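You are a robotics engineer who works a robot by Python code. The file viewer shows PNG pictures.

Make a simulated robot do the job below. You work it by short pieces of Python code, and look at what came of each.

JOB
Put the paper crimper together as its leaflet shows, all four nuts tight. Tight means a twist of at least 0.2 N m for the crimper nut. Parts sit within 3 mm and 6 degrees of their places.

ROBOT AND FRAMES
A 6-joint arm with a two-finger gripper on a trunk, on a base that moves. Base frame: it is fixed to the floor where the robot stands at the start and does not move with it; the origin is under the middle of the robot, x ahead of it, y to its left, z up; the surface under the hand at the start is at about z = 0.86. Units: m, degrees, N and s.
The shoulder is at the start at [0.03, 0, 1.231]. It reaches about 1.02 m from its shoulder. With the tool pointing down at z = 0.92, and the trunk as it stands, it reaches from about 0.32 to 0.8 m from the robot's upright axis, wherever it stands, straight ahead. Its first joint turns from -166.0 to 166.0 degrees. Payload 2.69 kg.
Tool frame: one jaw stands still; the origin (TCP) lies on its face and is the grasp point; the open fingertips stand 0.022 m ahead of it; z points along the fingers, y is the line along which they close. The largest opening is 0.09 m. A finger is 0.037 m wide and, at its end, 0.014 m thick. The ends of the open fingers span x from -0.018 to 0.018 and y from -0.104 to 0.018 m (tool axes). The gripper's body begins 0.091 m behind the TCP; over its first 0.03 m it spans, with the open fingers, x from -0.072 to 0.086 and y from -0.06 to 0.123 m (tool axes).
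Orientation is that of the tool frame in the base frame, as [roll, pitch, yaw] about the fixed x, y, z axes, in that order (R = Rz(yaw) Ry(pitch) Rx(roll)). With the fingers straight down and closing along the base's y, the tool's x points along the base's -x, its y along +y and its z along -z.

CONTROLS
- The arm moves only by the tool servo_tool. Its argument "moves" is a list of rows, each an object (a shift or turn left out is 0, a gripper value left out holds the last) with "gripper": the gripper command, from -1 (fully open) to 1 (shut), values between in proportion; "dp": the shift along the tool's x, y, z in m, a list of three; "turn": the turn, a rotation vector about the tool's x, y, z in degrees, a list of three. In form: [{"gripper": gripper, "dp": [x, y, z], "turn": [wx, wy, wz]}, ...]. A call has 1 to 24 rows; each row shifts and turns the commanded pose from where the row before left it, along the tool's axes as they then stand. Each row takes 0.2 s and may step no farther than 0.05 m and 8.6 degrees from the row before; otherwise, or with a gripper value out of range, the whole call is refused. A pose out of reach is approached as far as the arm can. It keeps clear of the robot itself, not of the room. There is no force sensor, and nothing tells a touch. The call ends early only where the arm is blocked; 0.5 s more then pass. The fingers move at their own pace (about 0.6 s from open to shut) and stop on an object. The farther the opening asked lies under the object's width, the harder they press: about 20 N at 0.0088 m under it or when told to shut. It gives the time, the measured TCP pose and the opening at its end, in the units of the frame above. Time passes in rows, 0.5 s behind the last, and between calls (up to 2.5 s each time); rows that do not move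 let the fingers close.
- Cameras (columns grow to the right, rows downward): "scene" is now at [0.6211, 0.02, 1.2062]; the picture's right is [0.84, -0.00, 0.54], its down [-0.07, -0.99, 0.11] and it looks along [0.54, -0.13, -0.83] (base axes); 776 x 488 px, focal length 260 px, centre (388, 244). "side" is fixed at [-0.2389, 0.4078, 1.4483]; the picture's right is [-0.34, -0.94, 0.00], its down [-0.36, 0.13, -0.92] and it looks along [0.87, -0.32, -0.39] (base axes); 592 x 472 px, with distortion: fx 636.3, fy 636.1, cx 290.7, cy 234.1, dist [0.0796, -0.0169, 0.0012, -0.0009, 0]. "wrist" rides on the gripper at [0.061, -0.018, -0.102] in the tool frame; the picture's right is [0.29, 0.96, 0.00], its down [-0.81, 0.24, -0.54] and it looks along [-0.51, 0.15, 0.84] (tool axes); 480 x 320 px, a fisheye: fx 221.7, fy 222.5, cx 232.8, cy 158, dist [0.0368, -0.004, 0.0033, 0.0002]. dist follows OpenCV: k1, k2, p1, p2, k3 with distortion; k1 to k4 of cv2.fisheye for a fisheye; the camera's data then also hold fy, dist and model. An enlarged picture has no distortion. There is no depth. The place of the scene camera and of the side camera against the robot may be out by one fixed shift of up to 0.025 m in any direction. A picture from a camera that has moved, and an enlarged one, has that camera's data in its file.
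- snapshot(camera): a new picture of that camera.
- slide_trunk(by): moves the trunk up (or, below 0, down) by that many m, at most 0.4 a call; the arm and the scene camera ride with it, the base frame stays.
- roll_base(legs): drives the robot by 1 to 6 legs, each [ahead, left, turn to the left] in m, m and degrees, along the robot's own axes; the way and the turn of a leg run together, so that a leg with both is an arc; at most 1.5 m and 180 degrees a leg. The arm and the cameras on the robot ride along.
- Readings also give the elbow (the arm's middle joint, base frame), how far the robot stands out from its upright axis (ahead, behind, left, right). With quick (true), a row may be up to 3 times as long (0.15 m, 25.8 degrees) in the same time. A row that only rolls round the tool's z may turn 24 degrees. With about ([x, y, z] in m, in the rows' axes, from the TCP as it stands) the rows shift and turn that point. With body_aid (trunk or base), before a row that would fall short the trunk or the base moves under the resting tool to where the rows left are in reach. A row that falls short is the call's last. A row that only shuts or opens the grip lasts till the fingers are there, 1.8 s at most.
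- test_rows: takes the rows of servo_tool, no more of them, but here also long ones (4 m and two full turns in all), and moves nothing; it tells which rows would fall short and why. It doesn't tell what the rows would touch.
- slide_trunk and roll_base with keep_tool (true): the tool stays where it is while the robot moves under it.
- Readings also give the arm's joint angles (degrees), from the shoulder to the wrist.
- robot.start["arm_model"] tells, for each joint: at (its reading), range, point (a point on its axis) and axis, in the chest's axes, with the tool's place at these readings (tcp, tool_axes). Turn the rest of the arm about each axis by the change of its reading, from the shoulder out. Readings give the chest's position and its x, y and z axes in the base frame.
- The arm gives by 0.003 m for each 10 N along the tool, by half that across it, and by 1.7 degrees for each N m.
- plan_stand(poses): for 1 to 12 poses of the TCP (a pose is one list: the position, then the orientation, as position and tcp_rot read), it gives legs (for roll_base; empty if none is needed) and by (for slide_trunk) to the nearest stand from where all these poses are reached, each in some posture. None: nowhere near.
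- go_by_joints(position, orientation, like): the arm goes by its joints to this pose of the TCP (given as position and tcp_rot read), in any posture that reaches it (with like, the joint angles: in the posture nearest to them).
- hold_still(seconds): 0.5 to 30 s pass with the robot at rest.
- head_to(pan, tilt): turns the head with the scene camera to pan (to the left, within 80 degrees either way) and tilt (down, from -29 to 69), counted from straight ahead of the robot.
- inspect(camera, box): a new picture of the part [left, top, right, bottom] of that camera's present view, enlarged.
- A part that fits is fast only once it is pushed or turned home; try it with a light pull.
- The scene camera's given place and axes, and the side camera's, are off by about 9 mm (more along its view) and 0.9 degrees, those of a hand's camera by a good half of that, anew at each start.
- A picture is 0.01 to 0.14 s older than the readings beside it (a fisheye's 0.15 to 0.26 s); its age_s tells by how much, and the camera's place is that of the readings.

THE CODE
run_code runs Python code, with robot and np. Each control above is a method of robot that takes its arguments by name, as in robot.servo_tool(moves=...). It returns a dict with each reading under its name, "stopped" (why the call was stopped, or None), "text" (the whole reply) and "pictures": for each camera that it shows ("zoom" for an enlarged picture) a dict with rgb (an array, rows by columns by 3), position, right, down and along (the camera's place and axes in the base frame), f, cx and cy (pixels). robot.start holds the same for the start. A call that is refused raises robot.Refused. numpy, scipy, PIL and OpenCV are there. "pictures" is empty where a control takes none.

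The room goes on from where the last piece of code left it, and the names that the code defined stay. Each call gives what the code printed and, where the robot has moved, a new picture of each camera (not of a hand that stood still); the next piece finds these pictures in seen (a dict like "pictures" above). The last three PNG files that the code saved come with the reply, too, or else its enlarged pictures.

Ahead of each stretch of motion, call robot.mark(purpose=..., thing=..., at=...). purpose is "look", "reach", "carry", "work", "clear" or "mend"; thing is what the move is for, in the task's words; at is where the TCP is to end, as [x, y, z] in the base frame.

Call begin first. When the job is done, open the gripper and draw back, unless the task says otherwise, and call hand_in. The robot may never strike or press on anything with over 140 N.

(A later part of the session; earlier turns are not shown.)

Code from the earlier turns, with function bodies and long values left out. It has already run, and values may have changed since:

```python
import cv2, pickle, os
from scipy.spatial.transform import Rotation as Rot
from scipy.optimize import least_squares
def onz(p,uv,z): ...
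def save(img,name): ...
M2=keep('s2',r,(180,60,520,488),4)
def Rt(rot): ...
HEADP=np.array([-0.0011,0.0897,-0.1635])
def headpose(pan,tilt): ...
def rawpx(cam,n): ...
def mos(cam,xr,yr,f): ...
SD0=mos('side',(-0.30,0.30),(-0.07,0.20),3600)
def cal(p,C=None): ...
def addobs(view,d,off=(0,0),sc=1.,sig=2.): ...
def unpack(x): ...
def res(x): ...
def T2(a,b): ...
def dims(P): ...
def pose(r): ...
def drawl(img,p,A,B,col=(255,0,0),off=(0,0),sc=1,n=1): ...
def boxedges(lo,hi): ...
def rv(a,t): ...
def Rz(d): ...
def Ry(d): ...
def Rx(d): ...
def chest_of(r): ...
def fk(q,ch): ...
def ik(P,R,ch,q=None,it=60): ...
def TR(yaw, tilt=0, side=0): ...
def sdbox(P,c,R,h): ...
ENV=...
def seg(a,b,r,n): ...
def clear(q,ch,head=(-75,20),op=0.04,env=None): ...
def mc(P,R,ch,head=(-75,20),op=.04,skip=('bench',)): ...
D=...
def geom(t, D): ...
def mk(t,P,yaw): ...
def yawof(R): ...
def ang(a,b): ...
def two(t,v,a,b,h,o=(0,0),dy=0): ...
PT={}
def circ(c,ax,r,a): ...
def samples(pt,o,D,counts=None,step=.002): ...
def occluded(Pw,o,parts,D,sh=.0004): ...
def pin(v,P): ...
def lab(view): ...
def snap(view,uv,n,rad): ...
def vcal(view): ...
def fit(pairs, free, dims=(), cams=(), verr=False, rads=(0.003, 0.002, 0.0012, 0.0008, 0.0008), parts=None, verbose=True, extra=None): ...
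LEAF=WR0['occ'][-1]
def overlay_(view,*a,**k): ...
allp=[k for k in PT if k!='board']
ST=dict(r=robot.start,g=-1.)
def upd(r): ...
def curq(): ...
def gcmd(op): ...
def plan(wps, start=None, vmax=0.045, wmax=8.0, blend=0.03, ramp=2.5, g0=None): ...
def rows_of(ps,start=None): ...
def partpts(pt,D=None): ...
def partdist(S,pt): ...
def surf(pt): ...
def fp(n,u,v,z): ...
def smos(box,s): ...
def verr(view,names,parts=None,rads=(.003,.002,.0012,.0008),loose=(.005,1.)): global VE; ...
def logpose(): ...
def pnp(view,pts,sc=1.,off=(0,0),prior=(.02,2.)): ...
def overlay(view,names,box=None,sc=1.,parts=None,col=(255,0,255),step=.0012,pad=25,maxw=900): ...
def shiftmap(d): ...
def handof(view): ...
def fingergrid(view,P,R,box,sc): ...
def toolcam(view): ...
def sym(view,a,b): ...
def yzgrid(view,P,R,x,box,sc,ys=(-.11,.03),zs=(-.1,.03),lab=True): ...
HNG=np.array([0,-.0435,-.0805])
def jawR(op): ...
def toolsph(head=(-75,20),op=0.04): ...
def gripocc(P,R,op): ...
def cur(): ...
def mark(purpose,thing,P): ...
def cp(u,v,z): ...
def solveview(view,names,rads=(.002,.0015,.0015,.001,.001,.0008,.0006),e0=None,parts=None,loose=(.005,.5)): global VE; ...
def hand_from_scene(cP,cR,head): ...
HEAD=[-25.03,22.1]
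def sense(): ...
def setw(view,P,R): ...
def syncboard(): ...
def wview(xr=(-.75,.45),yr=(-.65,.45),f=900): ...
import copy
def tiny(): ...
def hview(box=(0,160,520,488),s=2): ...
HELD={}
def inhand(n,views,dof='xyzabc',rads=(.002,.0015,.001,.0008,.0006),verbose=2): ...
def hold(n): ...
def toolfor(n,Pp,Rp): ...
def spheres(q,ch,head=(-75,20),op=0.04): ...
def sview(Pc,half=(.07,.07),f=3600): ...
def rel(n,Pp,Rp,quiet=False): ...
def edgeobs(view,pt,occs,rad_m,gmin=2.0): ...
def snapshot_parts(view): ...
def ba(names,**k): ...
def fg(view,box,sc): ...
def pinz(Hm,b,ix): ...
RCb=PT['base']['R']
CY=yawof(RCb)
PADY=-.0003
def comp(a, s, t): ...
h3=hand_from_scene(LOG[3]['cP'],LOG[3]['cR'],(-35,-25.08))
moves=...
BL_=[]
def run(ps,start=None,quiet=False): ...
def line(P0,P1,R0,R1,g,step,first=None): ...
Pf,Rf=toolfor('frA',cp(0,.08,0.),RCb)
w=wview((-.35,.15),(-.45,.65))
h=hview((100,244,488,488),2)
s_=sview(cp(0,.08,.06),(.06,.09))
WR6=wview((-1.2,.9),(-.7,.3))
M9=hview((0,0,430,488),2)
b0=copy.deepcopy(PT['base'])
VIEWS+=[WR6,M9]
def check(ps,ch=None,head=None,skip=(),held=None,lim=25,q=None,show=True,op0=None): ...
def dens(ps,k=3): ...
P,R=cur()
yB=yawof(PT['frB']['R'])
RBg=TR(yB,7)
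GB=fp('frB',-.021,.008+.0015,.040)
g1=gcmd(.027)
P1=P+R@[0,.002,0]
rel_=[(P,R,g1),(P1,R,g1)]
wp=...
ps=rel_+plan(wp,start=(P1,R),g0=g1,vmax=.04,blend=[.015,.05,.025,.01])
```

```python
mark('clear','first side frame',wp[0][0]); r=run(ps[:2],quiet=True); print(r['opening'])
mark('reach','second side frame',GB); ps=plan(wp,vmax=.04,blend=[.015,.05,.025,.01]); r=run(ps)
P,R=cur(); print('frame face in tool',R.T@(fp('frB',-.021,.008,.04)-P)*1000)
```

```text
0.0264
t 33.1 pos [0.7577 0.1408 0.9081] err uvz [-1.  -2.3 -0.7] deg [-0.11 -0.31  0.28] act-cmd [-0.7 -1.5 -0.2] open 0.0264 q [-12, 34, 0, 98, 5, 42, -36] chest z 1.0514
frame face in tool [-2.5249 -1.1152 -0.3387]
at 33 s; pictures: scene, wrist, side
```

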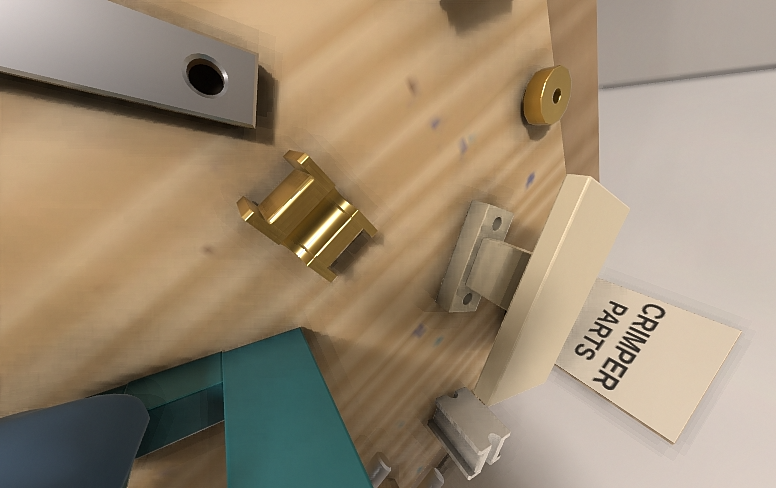

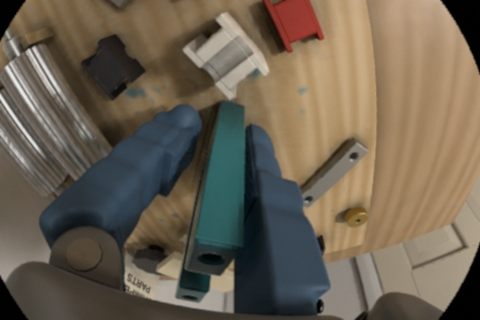

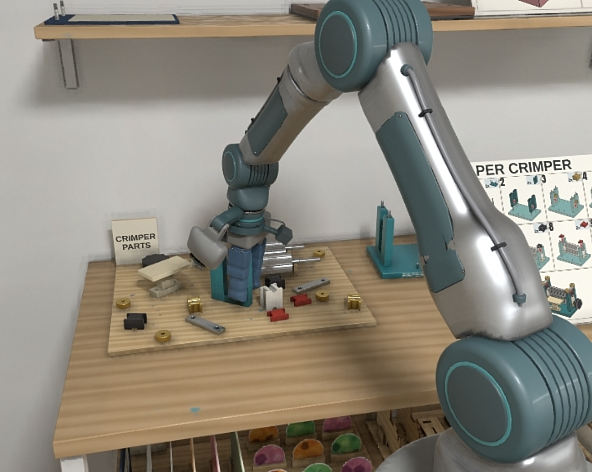

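```python
WR7=wview((-1.3,.9),(-.75,.6),800); M10=hview((0,0,660,488),2); SD1=sview(cp(0,.05,.06),(.09,.09)); SD1['occ']=[]
for v in(WR7,M10): snapshot_parts(v); v['skip']=('frA',)
VIEWS+=[WR7,M10]
names_=[k for k in allp if k!='frA']
ba(names_,rads=(.002,.0015,.001,.0008,.0006),extra=pinz,dims=[k for k in D])
print({k:round(D[k]*1000,1) for k in D})
RCb=PT['base']['R']; CY=yawof(RCb); print(PT['base']['P'],CY,PT['frB']['P'])
PT['frA']['P']=cp(0,.08,0); fit([(SD1,['frA'])],{'frA':'z'},rads=(.002,.001,.0008)); rel('frA',cp(0,.08,0),RCb)
save(np.hstack([overlay(M10,['table','white2','brass1'],box=(440,280,1300,976),sc=.8),cv2.resize(overlay(SD1,['frA','base'],box=(0,0,*SD1['rgb'].shape[1::-1])),(557,557))]),'a.png')
```

```text
scene [  8.8    0.53   3.85   6.28   1.13 -17.4  -12.08  -2.09  -3.86]
side [ 6.59  7.49 -9.13  1.8  -2.83  0.81]
wrist [-2.77 -2.45 -8.72  4.47 -3.99 -2.05]
view err [('s', 0.05), ('s', 0.04), ('s', 0.02), ('s', 0.04), ('s', 0.01), ('s', 0.07), ('w', 0.08), ('w', 0.1), ('w', 0.04), ('w', 0.17), ('s', 0.11), ('w', 0.18), ('s', 0.03), ('w', 0.11), ('s', 0.03), ('w', 0.11), ('s', 0.04), ('w', 0.19), ('s', 0.09)]
{'fH': 104.1, 'fT': 8.0, 'fO': 39.9, 'fI': 12.5, 'fS': 14.5, 'sp': 29.0, 'sv': 80.0, 'fh': 3.7, 'bx': 11.8, 'by': 8.6, 'bX': 17.0, 'bY': 11.6, 'gr': 5.1, 'hbrass': 19.4, 'hwhite': 40.1, 'hblack': 19.4, 'hred': 9.5, 'sL': 40.0, 'sW': 9.0, 'sH': 7.0, 'sh': 3.7, 'nR': 12.7, 'nH': 11.5, 'nh': 3.1, 'rR': 20.3, 'rL': 49.9, 'cR': 7.9, 'cL': 66.6, 'aR': 5.0, 'aS': 94.3, 'aL': 112.5, 'BU': 69.3, 'BV': 99.4, 'BH': 12.2, 'pH': 121.2, 'pR': 2.9, 'gU': -55.0, 'gV': 22.0, 'gH': 10.8, 'tU': 24.6, 'tV': 44.8, 'tH': 54.5, 'tT': 7.4, 'tO': -3.1, 'fU': 12.0, 'fV': 30.0, 'fZ': 11.9, 'cU': 7.6, 'cV': 13.9, 'kR': 28.0, 'kH': 29.0, 'kT': 12.6, 'hR': 11.9}
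[ 0.8251 -0.2754  0.8738] -13.021078078379167 [0.7812 0.151  0.8679]
frA     [ 843.1 -197.5  874.7] [  0.     0.   -12.98] n 235 mad 0.27 sd 
frA off target (u,v,z) mm [0.   0.   0.85] deg [0.   0.   0.04]
at 33 s; pictures: a.png
```

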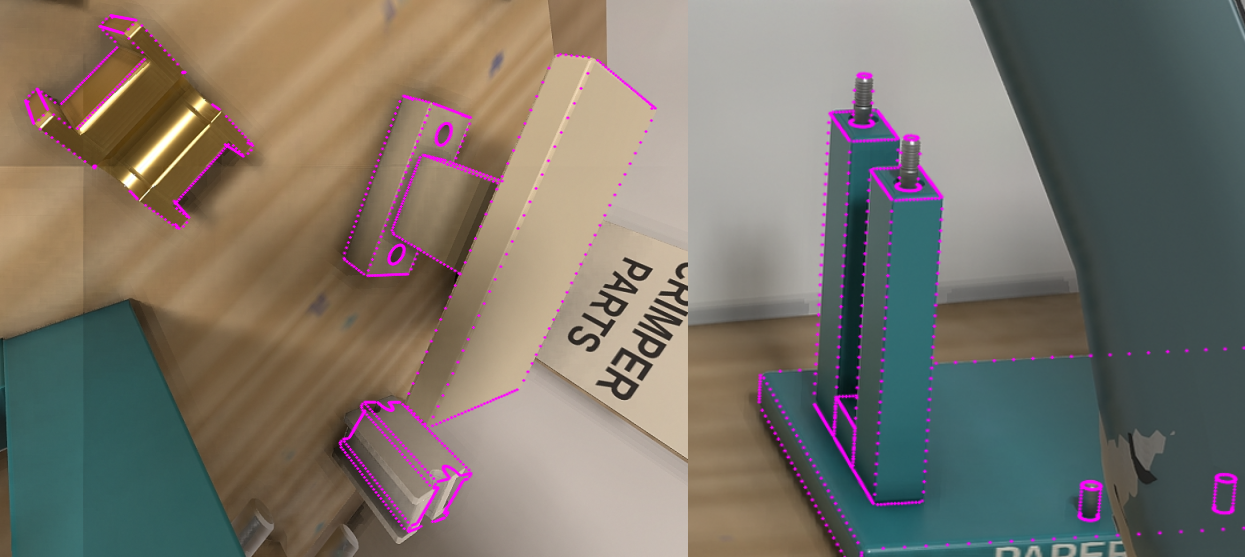

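```python
zb=PT['frB']['P'][2]; v=cal(SD0)
A_=onz(v,(581,354),zb+.04);B_=onz(v,(513,328),zb+.04); print(np.linalg.norm(A_-B_),ang(A_,B_))
yw=ang(A_,B_); c=(A_+B_)/2+Rz(yw)@[0,-.0116,0]; PT['white2'].update(P=np.array([c[0],c[1],zb]),R=Rz(yw))
for v in VIEWS: v['parts']['white2']=PT['white2']
fit([(v,['white2']) for v in VIEWS],{'white2':'xyc'},rads=(.004,.003,.002,.001,.0008))
P,R=sense(); d=R.T@(fp('frB',-.021,.008,.04)-P); print(d*1000)
Pg=P+R@[0,d[1]-PADY+.0002,0]
r=run([(Pg,R,1.)]*2)
hold('frB'); w=wview((-.45,.2),(-.45,.65)); h=hview((0,244,420,488),2); inhand('frB',[w,h],rads=(.0015,.001,.001,.0008,.0006),verbose=1)
P,R=cur(); print('pad plane',[(R.T@(fp('frB',-.0265,.008,z)-P)*1000).round(2) for z in(.025,.085)])
save(np.hstack([cv2.resize(overlay(v,['white2'],sc=3,maxw=300),(300,300)) for v in(M10,M2,SD0)]),'a.png')
```

```text
0.03668015560069893 30.253819935434393
white2  [955.6 171.9 867.9] [ 0.    0.   29.93] n 1059 mad 0.11 sd 
[-2.8716 -1.2167  0.5572]
t 33.8 pos [0.7581 0.1404 0.9084] err uvz [-0.1  0.   0.3] deg [0.05 0.03 0.  ] act-cmd [-0.8 -1.4  0.1] open 0.0156 q [-12, 34, 0, 98, 5, 42, -36] chest z 1.0514
frB     [780.9 151.7 868.3] [-0.04 -0.3  44.65] n 158 mad 0.06 sd 
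moved in hand mm [-0.23  0.71 -0.45] deg [ 0.02 -0.3  -0.18]
pad plane [array([ 4.39,  0.11, 14.75]), array([ -2.78,  -0.09, -44.82])]
at 34 s; pictures: scene, wrist, side, a.png
```

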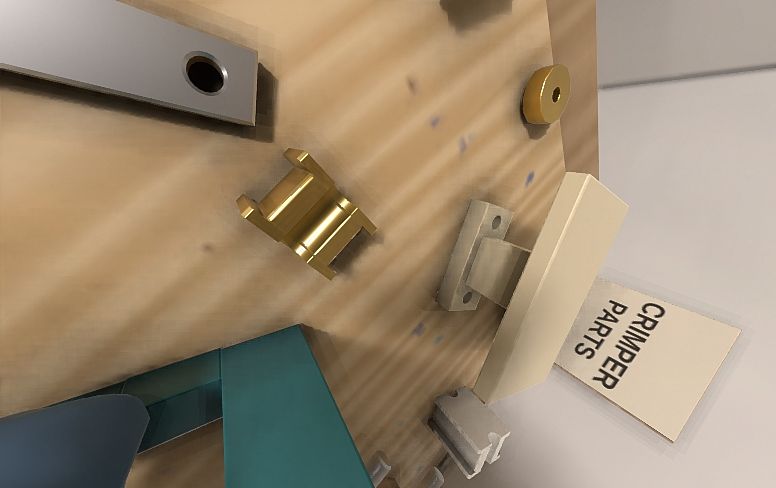

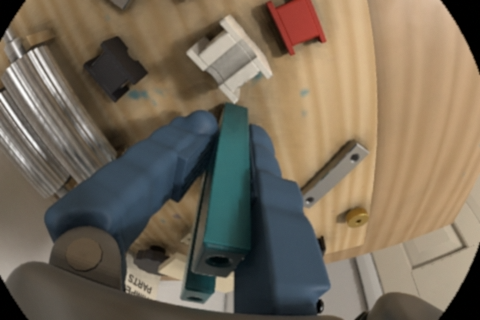

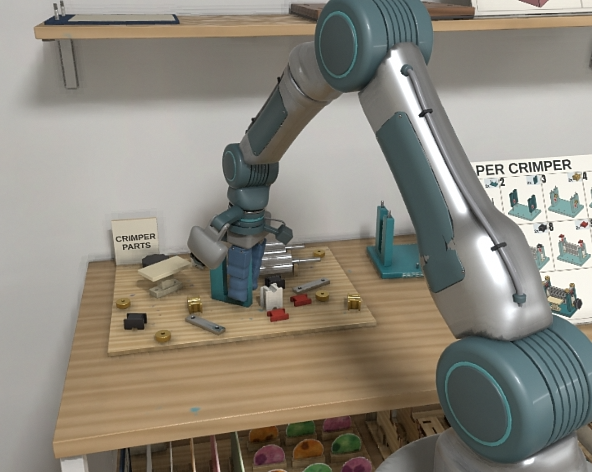

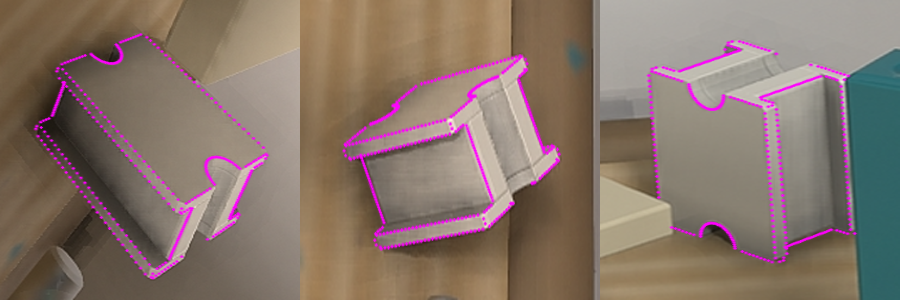

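```python
c=(h3[0],h3[1]); pre=[]
for s,t,a in moves:
    c2=comp(c,s,t); pre.append(dict(cs=[c,c2],P=a[0],R=a[1],ch=chest_of(ST['r']),q=curq(),stopped=None)); c=c2
BL_=pre+BL_
for i in(5,6,7): BL_[i]['contact']=True
def prep(b):
    if 'Q' not in b:
        q=b['q'];Q=[]
        for p,r in b['cs']: q,_=ik(p,r,b['ch'],q); Q.append(q)
        b['Q']=np.array(Q); p,R,pts,axs=fk(q,b['ch']); b['J']=np.r_[np.cross(axs,p-pts).T,axs.T]
    return b
def play(Q,lag,bw):
    for dq in np.diff(Q,axis=0): lag=np.clip(lag-dq,-bw,bw)
    return lag
LAGM=dict(x=np.r_[[np.radians(.05)]*6,np.zeros(6)],lag=np.zeros(6))
def lagfit(verbose=True,last=60):
    recs=[prep(b) for b in BL_]
    def f(x,ret=False):
        lag=np.zeros(6);out=[]
        for i,b in enumerate(recs):
            lag=play(b['Q'],lag,np.abs(x[:6]))
            if b.get('contact') or i<len(recs)-last: continue
            e=np.r_[b['P']-b['cs'][-1][0],Rot.from_matrix(b['R']@b['cs'][-1][1].T).as_rotvec()]-b['J']@lag-x[6:]
            out.append(e/np.r_[[.0003]*3,[np.radians(.07)]*3])
        if ret: return lag,np.array(out)
        return np.r_[np.ravel(out),(x[:6]-np.radians(.05))/np.radians(.08)]
    s=least_squares(f,LAGM['x'],x_scale=.001,loss='soft_l1'); LAGM['x']=s.x; LAGM['lag'],o=f(s.x,True)
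    if verbose: print('lag deg',np.degrees(s.x[:6]).round(3),'off',(s.x[6:9]*1000).round(2),np.degrees(s.x[9:]).round(2),'rms mm',(o[:,:3].std(0)*.3).round(2),'deg',(o[:,3:].std(0)*.07).round(2))
lagfit()
def go(ps,quiet=False,contact=False,fresh=False):
    # command the rows so that, allowing for joint lag, the hand lands on the planned poses
    x=LAGM['x']; bw=np.abs(x[:6]); ch=chest_of(ST['r']); lag=np.zeros(6)
    for b in BL_: lag=play(prep(b)['Q'],lag,bw)
    P,R=cur(); q,_=ik(P,R,ch,curq()); p_,R_,pts,axs=fk(q,ch); J=np.r_[np.cross(axs,p_-pts).T,axs.T]
    e0=np.r_[P-ST['cmd'][0],Rot.from_matrix(R@ST['cmd'][1].T).as_rotvec()]; res0=e0-J@lag-x[6:]
    out=[];trav=0;pp=P
    for p,r,g in ps:
        q2,_=ik(p,r,ch,q); dq=q2-q; lag=np.where(np.abs(dq)>1e-4,np.clip(lag-dq*3,-bw,bw),lag); q=q2; p_,R_,pts,axs=fk(q,ch); J=np.r_[np.cross(axs,p_-pts).T,axs.T]
        trav+=np.linalg.norm(p-pp); pp=p; e=J@lag+x[6:]+res0*(0 if fresh else np.exp(-trav/.15))
        out.append((p-e[:3],Rot.from_rotvec(-e[3:]).as_matrix()@r,g))
    r=run(out,start=ST['cmd'],quiet=True); P,R=cur(); BL_[-1]['contact']=contact; ST['aim']=ps[-1][:2]
    if not quiet: print('t',r['t'],'pos',P,'err uvz',(RCb.T@(P-ps[-1][0])*1000).round(1),'deg',np.degrees(Rot.from_matrix(R@ps[-1][1].T).as_rotvec()).round(2),'open',r['opening'],'q',np.round(r['joint angles']).astype(int).tolist(),'chest z',r['chest position'][2])
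    return r
P,R=cur(); Pf,Rf=toolfor('frB',cp(0,-.08,.121+.007),RCb)
wp=[(P+[0,0,.075],R),(np.array([.775,-.04,Pf[2]+.001]),TR(10,9)),(Pf+RCb@[0,.17,.001],Rf),(Pf+[0,0,.001],Rf),(Pf,Rf)]
ps=plan(wp[:-2]+wp[-1:],vmax=.035,wmax=7,blend=.04); check(dens(ps,2),held='frB',lim=25)
```

```text
lag deg [0.073 0.052 0.    0.02  0.01  0.091] off [-1.13 -1.01 -0.57] [-0.02 -0.02 -0.04] rms mm [0.19 0.35 0.35] deg [0.07 0.16 0.08]
rows 36 ik err 0.0000 q end [ 30.  40.  65.   2.  69. -18.] max dq [2. 1. 2. 0. 2. 2.] {'board/held': (7.4, 0), 'base/held': (7.8, 34), 'shelf:arm': (12, 26), 'white1:mov': (17, 0), 'leaflet:cam': (17, 35), 'white1/held': (18, 3), 'board:fix': (24, 0), 'white1:fix': (24, 0), 'frA/held': (24, 25)}
at 34 s; pictures: none, as the robot has not moved
```

```python
mark('carry','second side frame',toolfor('frB',cp(0,-.08,0),RCb)[0])
r=go(ps)
```

```text
t 38.6 pos [ 0.7851 -0.3382  1.0427] err uvz [-0.9  1.8  0.7] deg [ 0.04  0.   -0.06] open 0.0156 q [30, 39, 0, 66, 2, 68, -18] chest z 1.0523
at 39 s; pictures: scene, wrist, side
```

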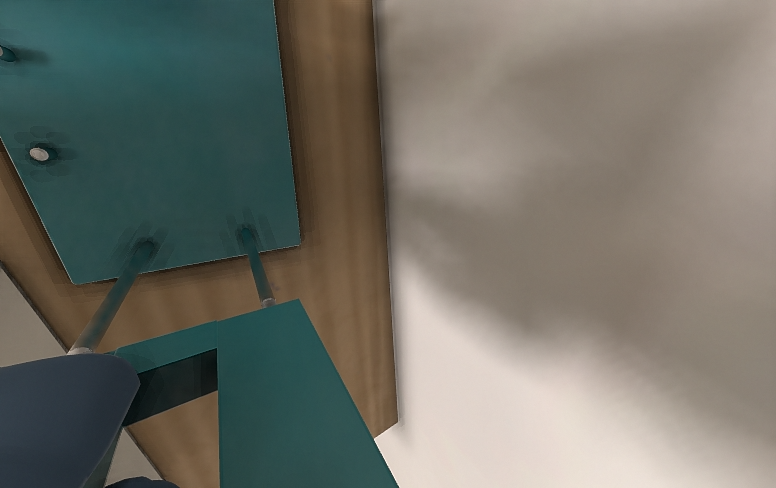

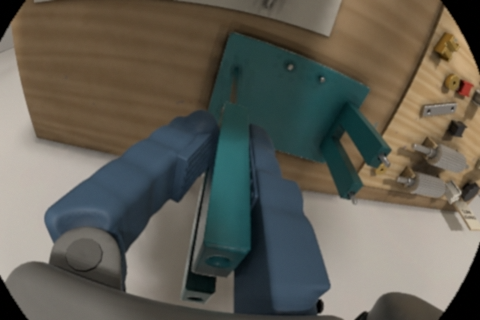

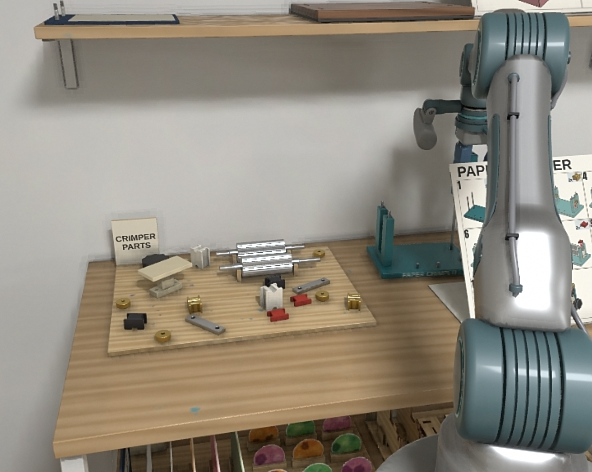

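```python
P,R=sense(); w=wview((-.6,.3),(-.7,.65)); h=hview((0,200,560,488),2)
inhand('frB',[w,h],rads=(.002,.0015,.001,.0008,.0006),verbose=1); rel('frB',cp(0,-.08,.121),RCb)
b0=copy.deepcopy(PT['base']); fit([(v,['base']) for v in(w,h)],{'base':'xyc'},rads=(.002,.001,.0008),verbose=2); print('post pair seen minus map',RCb.T@(cp(0,-.08,0)-b0['P']-b0['R']@[0,-.08,0])*1000); PT['base']=b0
save(np.hstack([overlay(w,['frB','base'],box=(300,0,700,1215),sc=.5),cv2.resize(overlay(h,['frB','base','frA'],box=(0,0,900,576),sc=1),None,fx=608/576,fy=608/576)[:608]]),'a.png')
```

```text
frB     [ 806.4 -351.3 1002.5] [ -0.04   0.15 -12.9 ] n 152 mad 0.08 sd 
moved in hand mm [0.23 0.01 0.07] deg [ 0.06  0.14 -0.19]
frB off target (u,v,z) mm [-1.13  1.86  7.64] deg [-0.04  0.15  0.12]
base    [ 825.3 -275.1  873.8] [  0.     0.   -13.04] n 146 mad 0.23 sd [0.25 0.17 3.18]
post pair seen minus map [0.1023 0.3649 0.    ]
at 39 s; pictures: a.png
```

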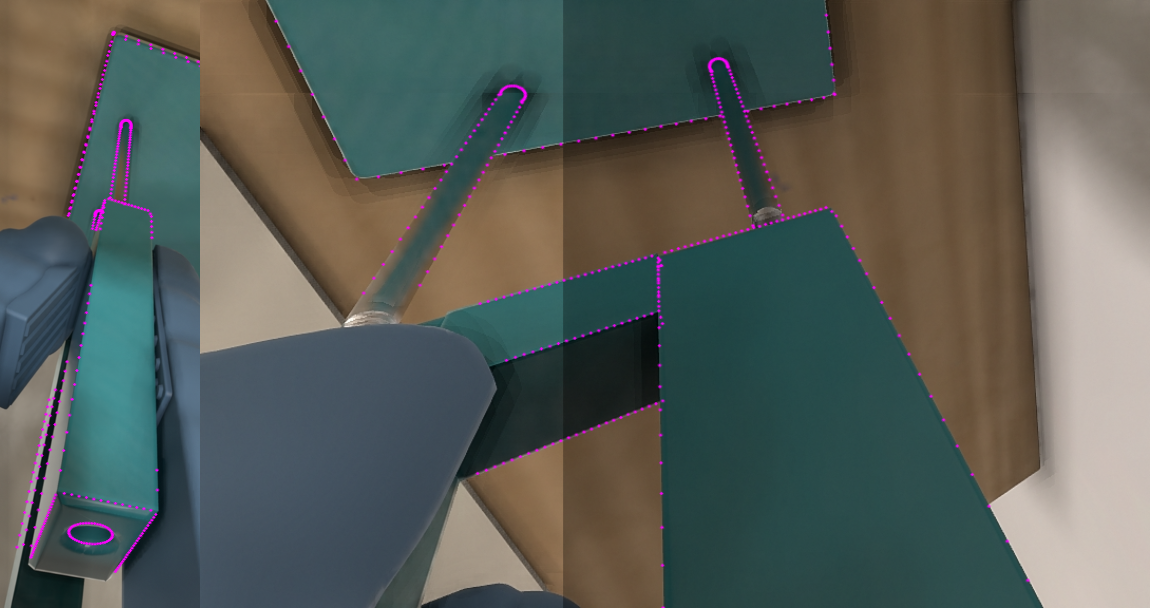

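```python
tg=cp(0.0001,-.0797,0)
Pf,Rf=toolfor('frB',tg+[0,0,.123],RCb); Pm,_=toolfor('frB',tg+[0,0,.126],RCb)
r=go([(Pm,Rf,1.),(Pf,Rf,1.)]); d,a=rel('frB',tg,RCb)
if np.hypot(*d[:2])<.6:
    P,R=cur(); Pf,Rf=toolfor('frB',tg+[0,0,.109],RCb); r=go(line(P,Pf,R,Rf,1.,.005),contact=True)
    w=wview((-.35,.15),(-.45,.65)); h=hview((100,244,488,488),2); inhand('frB',[w,h],rads=(.002,.0015,.001,.0008),verbose=0); d,a=rel('frB',tg,RCb); tiny()
```

```text
t 39.3 pos [ 0.7856 -0.3403  1.0369] err uvz [-0.2 -0.4 -0.1] deg [0.03 0.16 0.13] open 0.0156 q [30, 40, 0, 66, 2, 68, -18] chest z 1.0523
frB off target (u,v,z) mm [ -0.29  -0.33 122.82] deg [-0.01  0.17  0.13]
t 40.4 pos [ 0.7859 -0.3399  1.023 ] err uvz [-0.1  0.1 -0.1] deg [ 0.05 -0.15 -0.39] open 0.0156 q [30, 40, 0, 68, 2, 65, -18] chest z 1.0523
moved in hand mm [-0.02  0.04 -0.03] deg [-0.04 -0.03  0.01]
frB off target (u,v,z) mm [ -0.    -0.01 108.99] deg [ 0.12 -0.17 -0.4 ]
at 40 s; pictures: scene, wrist, side, a.png
```

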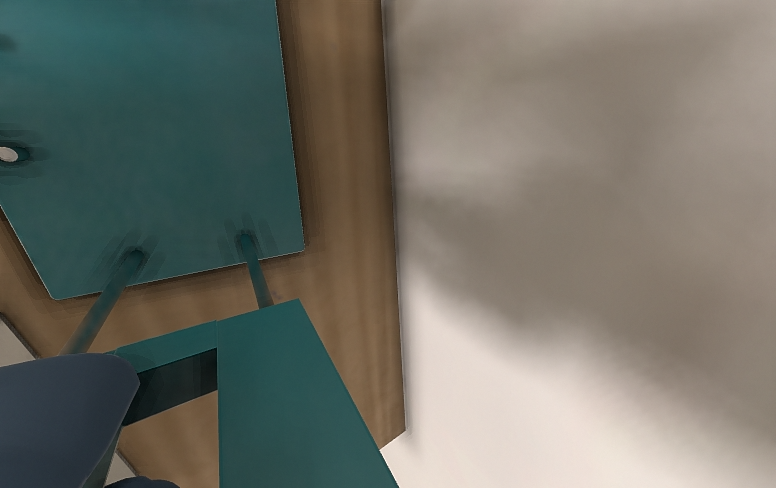

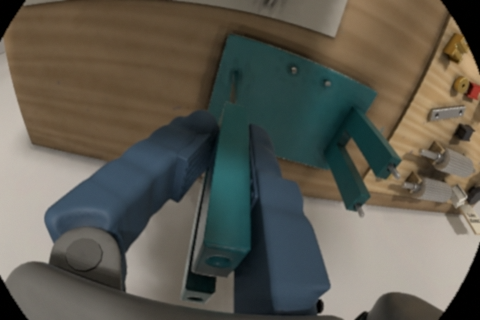

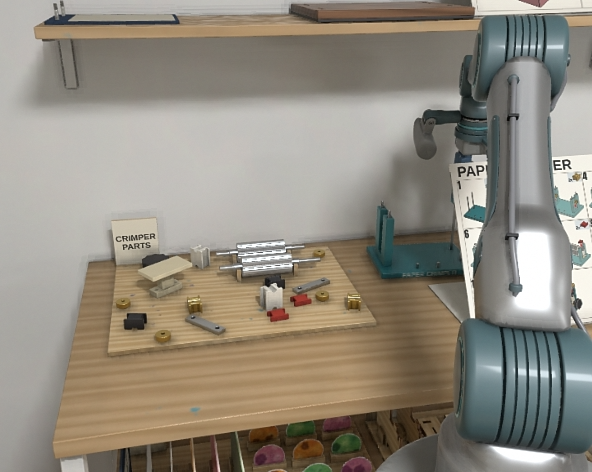

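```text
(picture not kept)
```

```python
Pf,Rf=toolfor('frB',tg+[0,0,.0003],RCb)
ps=plan([(Pf,Rf)],vmax=.014,ramp=3); m=check(ps,skip=('frB',),lim=25,op0=.016)
if m>3:
    r=go(ps,contact=True)
    w=wview((-.35,.15),(-.45,.65)); h=hview((100,244,488,488),2); inhand('frB',[w,h],rads=(.002,.0015,.001,.0008),verbose=0); d,a=rel('frB',tg,RCb); tiny()
```

```text
rows 10 ik err 0.0000 q end [ 30.  46.  74.   2.  53. -18.] max dq [0. 1. 1. 0. 2. 0.] {'base:mov': (3.0, 2), 'base:fix': (5.4, 9), 'base:body': (9.2, 9), 'leaflet:cam': (12, 0)}
at 40 s; pictures: none, as the robot has not moved
```

```python
r=go(ps,contact=True)
w=wview((-.35,.15),(-.45,.65)); h=hview((100,244,488,488),2); inhand('frB',[w,h],rads=(.002,.0015,.001,.0008),verbose=0); d,a=rel('frB',tg,RCb); tiny()
```

```text
t 42.7 pos [ 0.7857 -0.3392  0.9154] err uvz [-0.4  0.8  1.1] deg [ 0.05 -0.15 -0.01] open 0.0156 q [30, 45, 0, 75, 2, 53, -18] chest z 1.0524
moved in hand mm [-0.05  0.    0.03] deg [ 0.01 -0.06 -0.03]
frB off target (u,v,z) mm [-0.26  0.81  1.43] deg [ 0.08 -0.19  0.02]
at 43 s; pictures: scene, wrist, side, a.png
```

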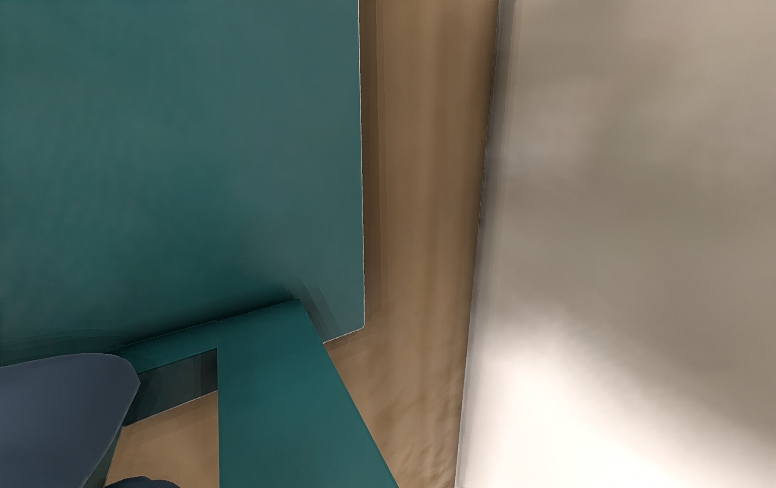

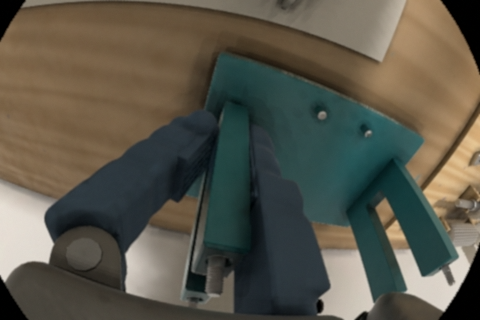

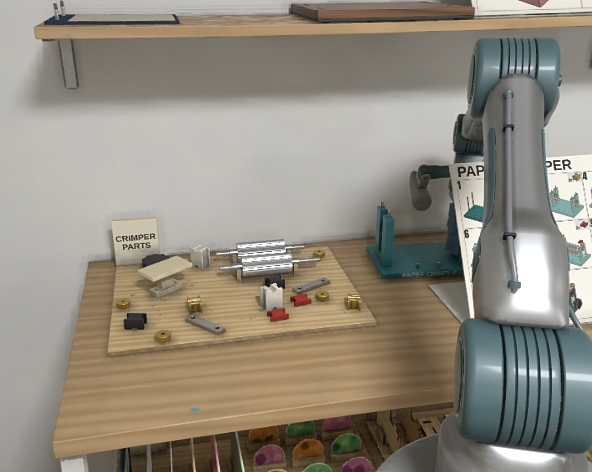

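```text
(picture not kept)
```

```python
lagfit()
for b in BL_[-9:]:
    e=b['P']-b['cs'][-1][0]; print((e*1000).round(1),'last rows',[((b['cs'][-i][0]-b['cs'][-i-1][0])*1000).round(0).tolist() for i in(2,1) if len(b['cs'])>i],b.get('contact'))
TIP=.0213
def grasp_pose(n,yaw,half,hz,gap=.0012,tilt=0,beta=0,u=0):
    # fixed pad 'gap' off the part's face at +half along the hand's y; fingertip hz above the part's foot
    R=TR(yaw,tilt)@Rx(-beta); c=PT[n]['P']+Rz(yaw)@[u,half+gap,hz]
    return c-R@[0,PADY,TIP],R
HELD.pop('frB'); PT['frB']['P']=tg.copy(); PT['frB']['R']=RCb.copy()
P,R=cur(); g1=gcmd(.026); P1=P+R@[0,.0025,0]
yb=yawof(PT['brass2']['R'])-180; G,RG=grasp_pose('brass2',yb,D['bY'],.0012); print(yb,G)
wp=[(P1+RCb@[.008,.001,.118],TR(CY,5),.03),(cp(-.035,.10,.16),TR(CY,5),.034),(G+[0,0,.06]+RG@[0,.002,0],RG,.034),(G,RG,.032)]
ps=plan(wp,start=(P1,R),g0=g1,vmax=.04,blend=[.012,.04,.03]); check(dens([(P,R,g1),(P1,R,g1)]+ps),lim=20,op0=.016)
```

```text
lag deg [0.084 0.059 0.    0.012 0.007 0.092] off [-1.27 -0.84 -0.47] [-0.01 -0.02 -0.04] rms mm [0.31 0.78 0.4 ] deg [0.07 0.15 0.08]
[-1.5  0.6 -0.2] last rows [[0.0, 0.0, -5.0], [0.0, 0.0, -5.0]] True
[-1.1  0.1  1.2] last rows [[0.0, -0.0, -9.0], [0.0, -0.0, -5.0]] True
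[-0.7  0.2 -0.1] last rows [[0.0, 0.0, 0.0], [0.0, 2.0, -0.0]] True
[-0.7 -1.5 -0.2] last rows [[15.0, 13.0, -24.0], [7.0, 6.0, -13.0]] None
[-0.8 -1.4  0.1] last rows [[1.0, -1.0, 0.0], [0.0, 0.0, 0.0]] None
[-1.1  1.7  0.8] last rows [[-6.0, -27.0, -0.0], [-3.0, -13.0, -0.0]] False
[-1.5  1.3  0.7] last rows [[1.0, -2.0, -3.0], [-0.0, 0.0, -3.0]] False
[-1.8  0.6  0.5] last rows [[0.0, 0.0, -5.0], [0.0, 0.0, -5.0]] True
[-1.6  0.5  1.4] last rows [[-0.0, 0.0, -9.0], [-0.0, 0.0, -5.0]] True
-23.40727730079064 [ 0.6911 -0.0438  0.8904]
rows 49 ik err 0.0000 q end [  5.  30. 110.  -0.  41.  19.] max dq [1. 1. 2. 0. 2. 1.] {'frB:mov': (-3.4, 0), 'frB:fix': (0.7, 0), 'board:fix': (0.7, 48), 'brass2:fix': (1.5, 48), 'base:mov': (2.5, 0), 'brass2:mov': (4.6, 48), 'base:fix': (6.1, 0), 'board:mov': (7.7, 48), 'base:body': (10, 0), 'nutA:fix': (17, 48), 'shelf:arm': (18, 24)}
at 43 s; pictures: none, as the robot has not moved
```

```python
import inspect as _ins
def plan(wps,start=None,vmax=.045,wmax=8.,blend=.03,ramp=2.5,g0=None,soft=True):
    P0,R0=start or cur(); g=ST['g'] if g0 is None else g0
    N=[(np.array(P0),R0,g)]
    for w in wps: 
        if len(w)>2 and w[2] is not None: g=gcmd(w[2])
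        N.append((np.array(w[0],float),w[1],g))
    def lerp(a,b,t): return (a[0]+(b[0]-a[0])*t,a[1]@Rot.from_rotvec(Rot.from_matrix(a[1].T@b[1]).as_rotvec()*t).as_matrix(),a[2]+(b[2]-a[2])*t)
    def dist(a,b): return max(np.linalg.norm(a[0]-b[0])/vmax,np.degrees(Rot.from_matrix(a[1].T@b[1]).magnitude())/wmax)
    dense=[N[0]];prev=N[0]
    for i in range(1,len(N)):
        if i<len(N)-1:
            la=max(np.linalg.norm(N[i][0]-N[i-1][0]),1e-6);lb=max(np.linalg.norm(N[i+1][0]-N[i][0]),1e-6); bl=blend[i-1] if hasattr(blend,'__len__') else blend
            a=lerp(N[i],N[i-1],min(.5,bl/la));b=lerp(N[i],N[i+1],min(.5,bl/lb))
            dense+=[lerp(prev,a,t) for t in np.linspace(0,1,25)[1:]]+[lerp(lerp(a,N[i],t),lerp(N[i],b,t),t) for t in np.linspace(0,1,13)[1:]];prev=b
        else: dense+=[lerp(prev,N[i],t) for t in np.linspace(0,1,25)[1:]]
    s=np.r_[0,np.cumsum([dist(a,b)+1e-9 for a,b in zip(dense,dense[1:])])]
    n=max(1,int(np.ceil(s[-1])))
    while True:
        k=np.arange(n)+1; v=np.minimum(1,np.minimum(k/ramp,((n+1-k)/4.)**1.8 if soft else (n+1-k)/ramp))
        if v.sum()>=s[-1]: break
        n+=1
    out=[]
    for x in np.cumsum(v)/v.sum()*s[-1]:
        i=min(np.searchsorted(s,x),len(s)-1); i=max(i,1); out.append(lerp(dense[i-1],dense[i],np.clip((x-s[i-1])/(s[i]-s[i-1]),0,1)))
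    return out
mark('clear','second side frame',wp[0][0]); r=go([(P,R,g1),(P1,R,g1)],quiet=True,contact=True); print(r['opening'])
mark('reach','first brass bearing',G); ps=plan(wp,vmax=.04,blend=[.012,.04,.03]); r=go(ps)
def intool(n,p): P,R=cur(); return R.T@(fp(n,*p)-P)*1000
print(intool('brass2',(0,-D['bY'],0)))
```

```text
0.0258
t 48.3 pos [ 0.6918 -0.043   0.8905] err uvz [0.6 0.9 0.2] deg [-0.17  0.08 -0.06] open 0.0324 q [5, 29, 0, 110, 0, 41, 19] chest z 1.0508
[ 0.3822 -2.4436 22.6636]
at 48 s; pictures: scene, wrist, side
```

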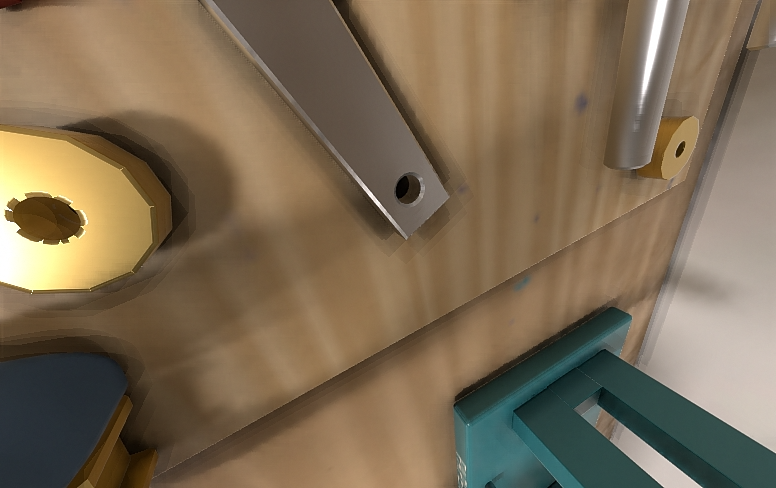

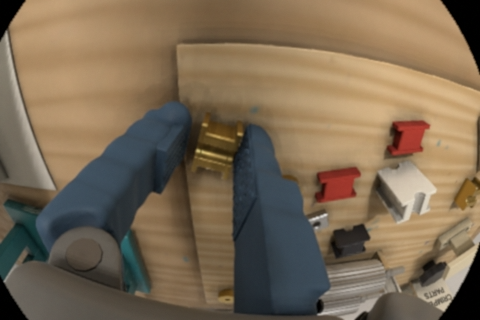

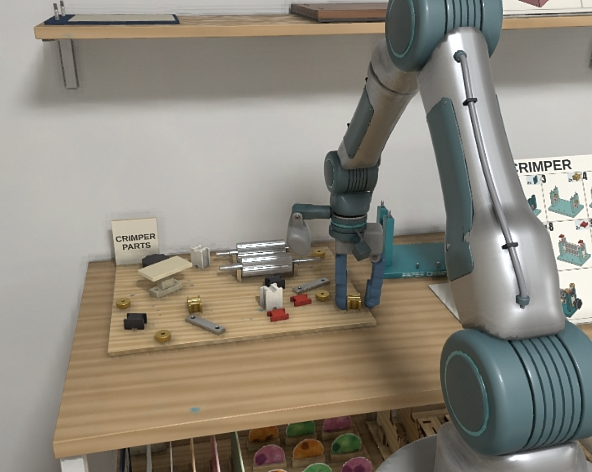

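```python
P,R=sense(); s_=sview(P+[0,-.015,.01],(.05,.05),3800); H_,W_=s_['rgb'].shape[:2]
print(R.T@(vcal(s_)['position']-P))
save(yzgrid(s_,P,R,.012,(0,0,W_,H_),2.6,ys=(-.06,.02),zs=(-.05,.03)),'a.png')
w=wview((-.7,.3),(-.45,.25),1200); save(yzgrid(w,P,R,.012,(0,0,1200,840),.8,ys=(-.06,.02),zs=(-.04,.03)),'b.png')
```

```text
[ 1.0442  0.0337 -0.5544]
at 48 s; pictures: a.png, b.png
```

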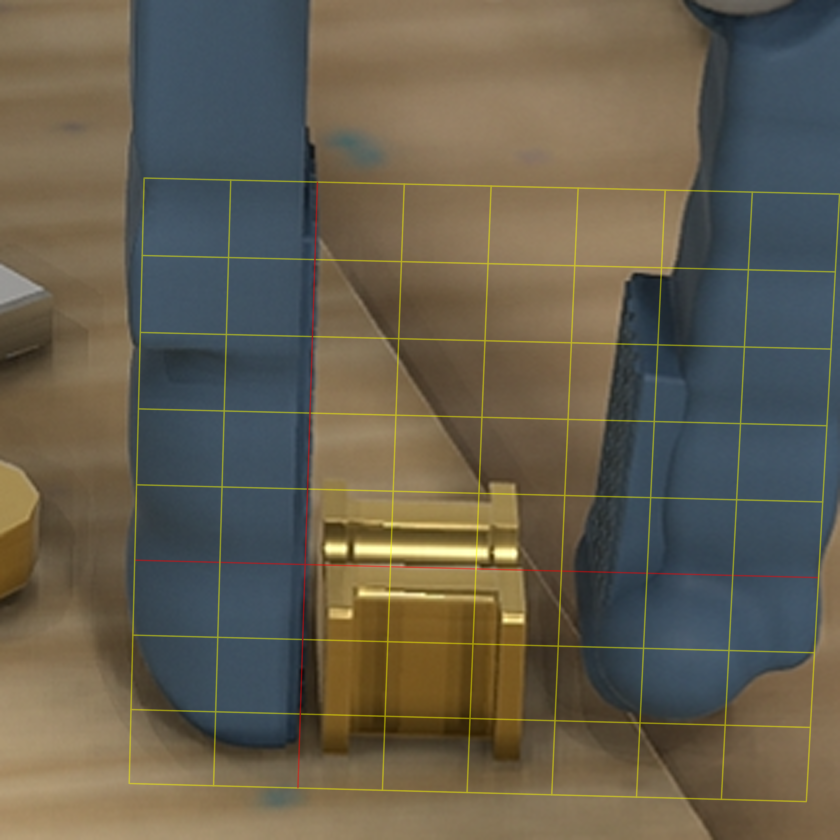

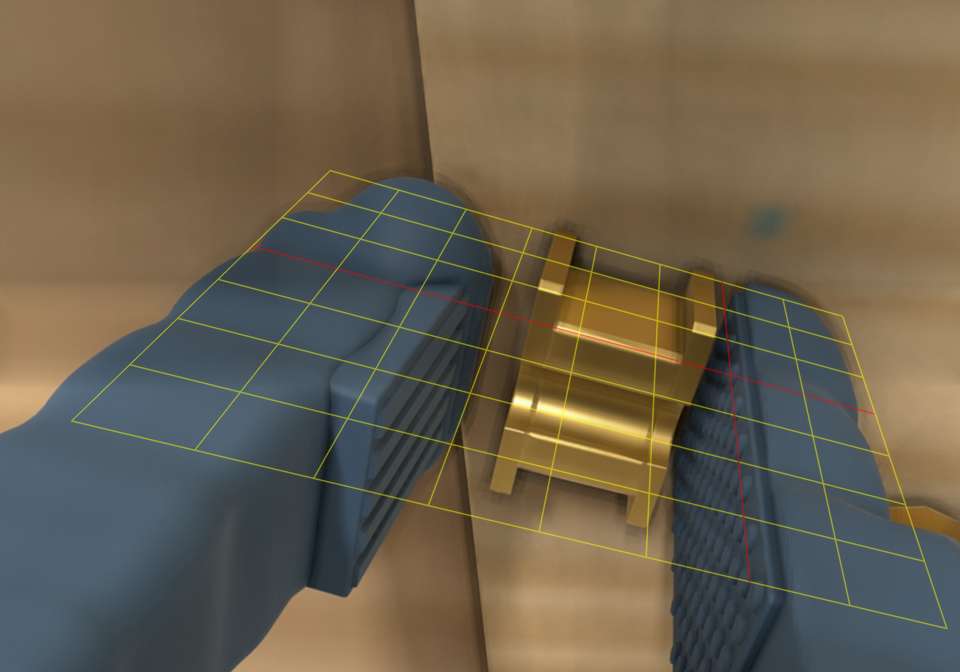

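```python
def toolsph(head=(-75,20),op=0.04):
    S=[]
    for x in(-.012,.012): 
        for z in(-.106,-.135): S+=seg((x,-.047,z),(x,.022,z),.018,5)
    S+=[np.r_[.070,-.022,-.110,.022]]+seg((0,0,-.15),(0,0,-.2),.04,3)+seg((0,.04,-.163),(0,.1,-.163),.018,4)
    c,R=headpose(*head)
    for dx in(-.013,.013):
        for dz in(.052,.068): S+=[np.r_[HEADP+R@[dx,-.014,dz],.036]]
    S+=[np.r_[HEADP+R@[0,-.025,.092],.018]]
    J=jawR(op)
    for x in(-.0135,-.0045,.0045,.0135): S+=seg((x,PADY+.004,TIP-.004),(x,PADY+.004,-.085),.004,22)
    for x in(-.008,0,.008):
        S+=seg((x,.010,TIP-.0105),(x,.010,-.085),.0103,13)
        S+=seg(HNG+J@(x,-.0085,.0885),HNG+J@(x,-.011,0),.0105,11)+seg(HNG+J@(x,-.018,.085),HNG+J@(x,-.015,0),.008,9)
    return np.array(S)
def gripocc(P,R,op):
    return [dict(P=P,R=R,boxes=[(np.array([-.0185,-.0008,-.091]),np.array([.0185,.024,-.025])),(np.array([-.0185,-.0008,-.03]),np.array([.0185,.021,.0225])),(np.array([-.035,-.062,-.15]),np.array([.035,.035,-.09]))]),
            dict(P=P+R@HNG,R=R@jawR(op),boxes=[(np.array([-.020,-.026,-.01]),np.array([.020,.001,.0995]))])]
J=jawR(.0324); print('bulb centre',HNG+J@(0,-.0085,.0885))
fit([(w,['brass2'])],{'brass2':'xyc'},rads=(.001,.0008),verbose=2); d=intool('brass2',(0,-D['bY'],0)); print(d)
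Pg=P+R@[0,d[1]/1000-PADY+.0003,0]
r=go([(Pg,R,ST['g']),(Pg,R,1.),(Pg,R,1.)],contact=True)
hold('brass2'); w=wview((-.5,.2),(-.4,.15),1300); inhand('brass2',[w],rads=(.0015,.001,.001,.0008,.0006),verbose=2); print(intool('brass2',(0,-D['bY'],0)))
save(overlay(w,['brass2'],sc=1.2,pad=60),'a.png')
```

```text
bulb centre [ 0.     -0.0409  0.0084]
brass2  [685.6 -56.3 867.9] [  0.    0.  156.5] n 112 mad 0.18 sd [0.27 0.13 5.24]
[ 0.404  -2.9787 22.6653]
t 49.3 pos [ 0.6909 -0.045   0.8914] err uvz [-0.   0.2  0.8] deg [-0.    0.04 -0.01] open 0.0232 q [5, 29, 0, 110, 0, 41, 19] chest z 1.0508
brass2  [686.7 -55.7 867.1] [ -0.     0.69 156.61] n 58 mad 0.07 sd [ 1.1   0.38  1.51 19.97 26.66  8.32]
moved in hand mm [-0.74  0.97  0.72] deg [-0.   -0.69 -0.1 ]
[-0.4103  0.1945 24.2391]
at 49 s; pictures: scene, wrist, side, a.png
```

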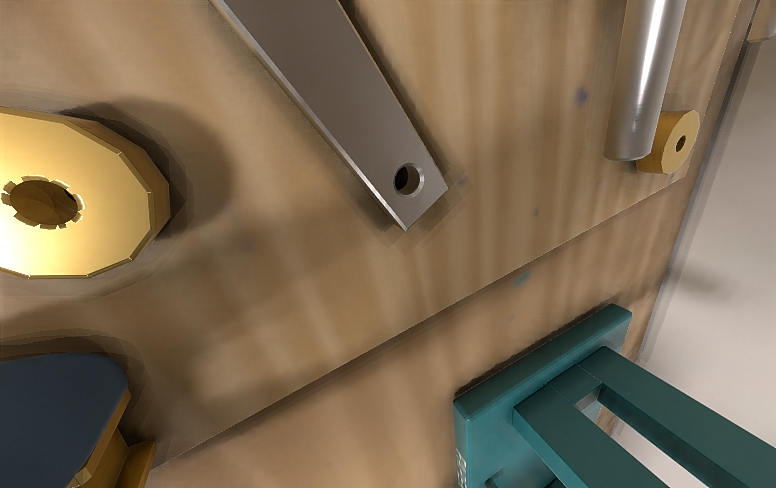

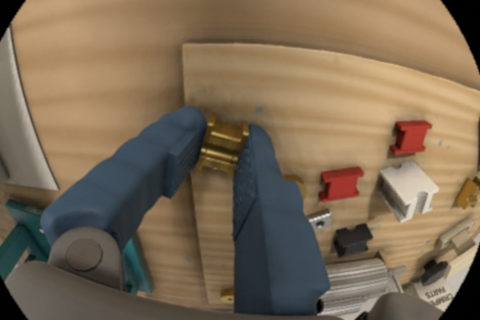

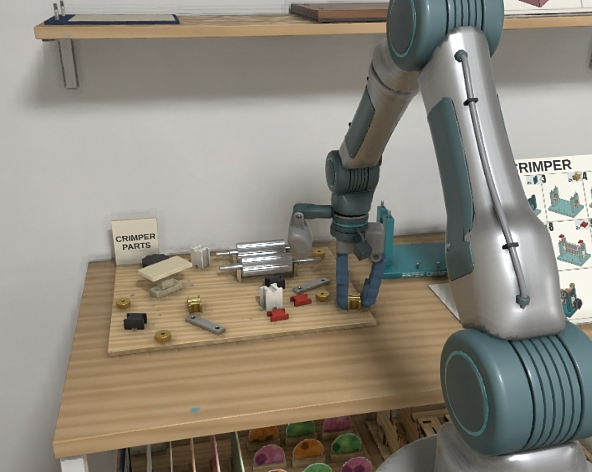

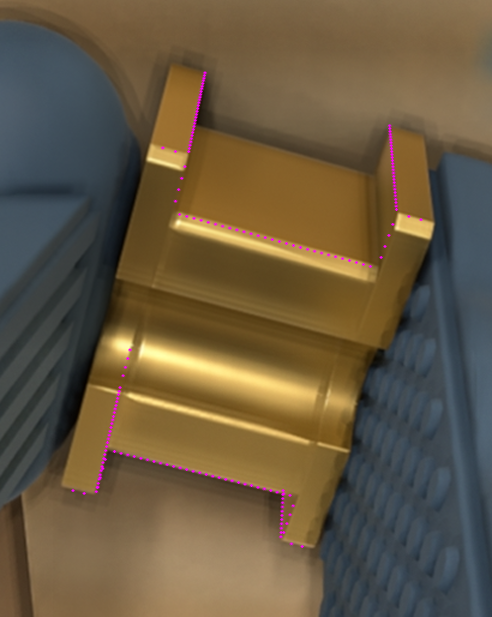

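```python
def occluded(Pw,o,parts,D,sh=.0004):
    occ=np.zeros(len(Pw),bool)
    for pt in parts:
        if 'boxes' in pt: B,Cy=pt['boxes'],pt.get('cyls',[])
        elif pt['t']=='board': continue
        else: _,_,Cy,B=geom(pt['t'],D)
        ol=pt['R'].T@(o-pt['P']); d=(Pw-pt['P'])@pt['R']-ol; d[np.abs(d)<1e-12]=1e-12
        for lo,hi in B:
            t1=(lo+sh-ol)/d;t2=(hi-sh-ol)/d; tn=np.minimum(t1,t2).max(1);tf=np.maximum(t1,t2).min(1); occ|=(tn<tf)&(tn<1)&(tf>0)
        for a,b,r in Cy:
            L=np.linalg.norm(b-a);ax=(b-a)/L; w=ol-a; wa=w@ax; da=d@ax; da[np.abs(da)<1e-12]=1e-12; wp=w-ax*wa; dp=d-np.outer(da,ax)
            A=(dp*dp).sum(1)+1e-15;Bq=dp@wp;Cq=wp@wp-(r-sh)**2; disc=Bq*Bq-A*Cq; sq=np.sqrt(np.maximum(disc,0))
            t1=(sh-wa)/da;t2=(L-sh-wa)/da; tn=np.maximum((-Bq-sq)/A,np.minimum(t1,t2));tf=np.minimum((-Bq+sq)/A,np.maximum(t1,t2)); occ|=(disc>0)&(tn<tf)&(tn<1)&(tf>0)
    return occ
A3=lambda *a:np.array(a,float)
def gripocc(P,R,op):
    return [dict(P=P,R=R,boxes=[(A3(-.018,.0001,-.091),A3(.018,.024,-.025)),(A3(-.0175,.0001,-.03),A3(.0175,.021,.0218)),(A3(-.035,-.062,-.15),A3(.035,.035,-.09))]),
            dict(P=P+R@HNG,R=R@jawR(op),boxes=[(A3(-.018,-.026,-.01),A3(.018,-.004,.092)),(A3(-.0135,-.01,.057),A3(.0135,.0008,.09))],cyls=[(A3(-.012,-.0085,.0885),A3(.012,-.0085,.0885),.0105),(A3(-.019,-.0085,.0885),A3(.019,-.0085,.0885),.008)])]
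def inhand(n,views,sig=(.0005,.001,.0005,1.,1.,1.),rads=(.0015,.001,.001,.0008,.0006),verbose=2):
    P,R=cur(); PT[n]['P']=P0=P+R@HELD[n][0]; PT[n]['R']=R0=R@HELD[n][1]; sg=np.r_[sig[:3],np.radians(sig[3:])]
    for v in views: v['occ']=gripocc(P,R,ST['r']['opening'])+[LEAF]
    def ex(Hm,b,ix):
        B=np.zeros((6,6));B[:3,:3]=R;B[3:,3:]=R; Wp=B@np.diag(1/sg**2)@B.T; e=np.r_[PT[n]['P']-P0,Rot.from_matrix(PT[n]['R']@R0.T).as_rotvec()]
        Hm[ix[n],ix[n]]+=Wp; b[ix[n]]+=Wp@e
    fit([(v,[n]) for v in views],{n:'xyzabc'},rads=rads,verbose=verbose,extra=ex)
    rel=(R.T@(PT[n]['P']-P),R.T@PT[n]['R'])
    print('moved in hand mm',((rel[0]-HELD[n][0])*1000).round(2),'deg',np.degrees(Rot.from_matrix(rel[1]@HELD[n][1].T).as_rotvec()).round(2))
    HELD[n]=rel; return rel
PADY=-.0001
P,R=cur(); PT['brass2'].update(P=A3(.6856,-.0563,.8679),R=Rz(156.5-180)); PT['brass2']['P']+=R@[0,PADY-intool('brass2',(0,D['bY'],0))[1]/1000,0]; hold('brass2')
h=hview((0,330,260,488),3); inhand('brass2',[w,h]); print(intool('brass2',(0,D['bY'],0)))
save(np.hstack([cv2.resize(overlay(w,['brass2'],sc=1.2,pad=30),(400,480)),cv2.resize(overlay(h,['brass2'],box=(150,100,550,474)),(513,480))]),'a.png')
def slot(fr,z): return fp(fr,0,0,z)
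Pf,Rf=toolfor('brass2',slot('frA',.104+.005),RCb)
wp=[(P+[0,0,.06],R),(Pf+RCb@[0,.06,.002],Rf),(Pf,Rf)]
ps=plan(wp,vmax=.04,blend=[.04,.03]); check(dens(ps,2),held='brass2',lim=20)
Pe,Re=toolfor('brass2',slot('frA',D['fS']),RCb); check(line(Pf,Pe,Rf,Re,1.,.01),held='brass2',lim=20)
```

```text
brass2  [686.3 -55.6 868.1] [ -0.13  -0.07 -23.67] n 148 mad 0.13 sd [ 0.15  0.11  0.21  8.51 12.11  4.51]
moved in hand mm [-0.32  0.2  -0.16] deg [ 0.13 -0.07  0.17]
[-0.0524  0.1038 23.3512]
rows 22 ik err 0.0000 q end [16. 46. 59. -0. 75. -3.] max dq [1. 2. 5. 0. 3. 2.] {'frA/held': (4.9, 20), 'board/held': (7.7, 0), 'base:mov': (9.0, 16), 'base/held': (9.1, 18), 'frA:fix': (9.2, 21), 'board:fix': (9.7, 0), 'frA:mov': (11, 16), 'board:mov': (13, 0), 'base:fix': (15, 21), 'nutA:fix': (18, 0)}
rows 10 ik err 0.0000 q end [16. 50. 66. -0. 64. -3.] max dq [0. 1. 1. 0. 1. 0.] {'frA/held': (-0.0, 9), 'frA:mov': (2.3, 2), 'frA:fix': (3.4, 1), 'base:body': (10, 9), 'base/held': (12, 9), 'base:fix': (15, 9), 'base:mov': (16, 9)}
at 49 s; pictures: a.png
```

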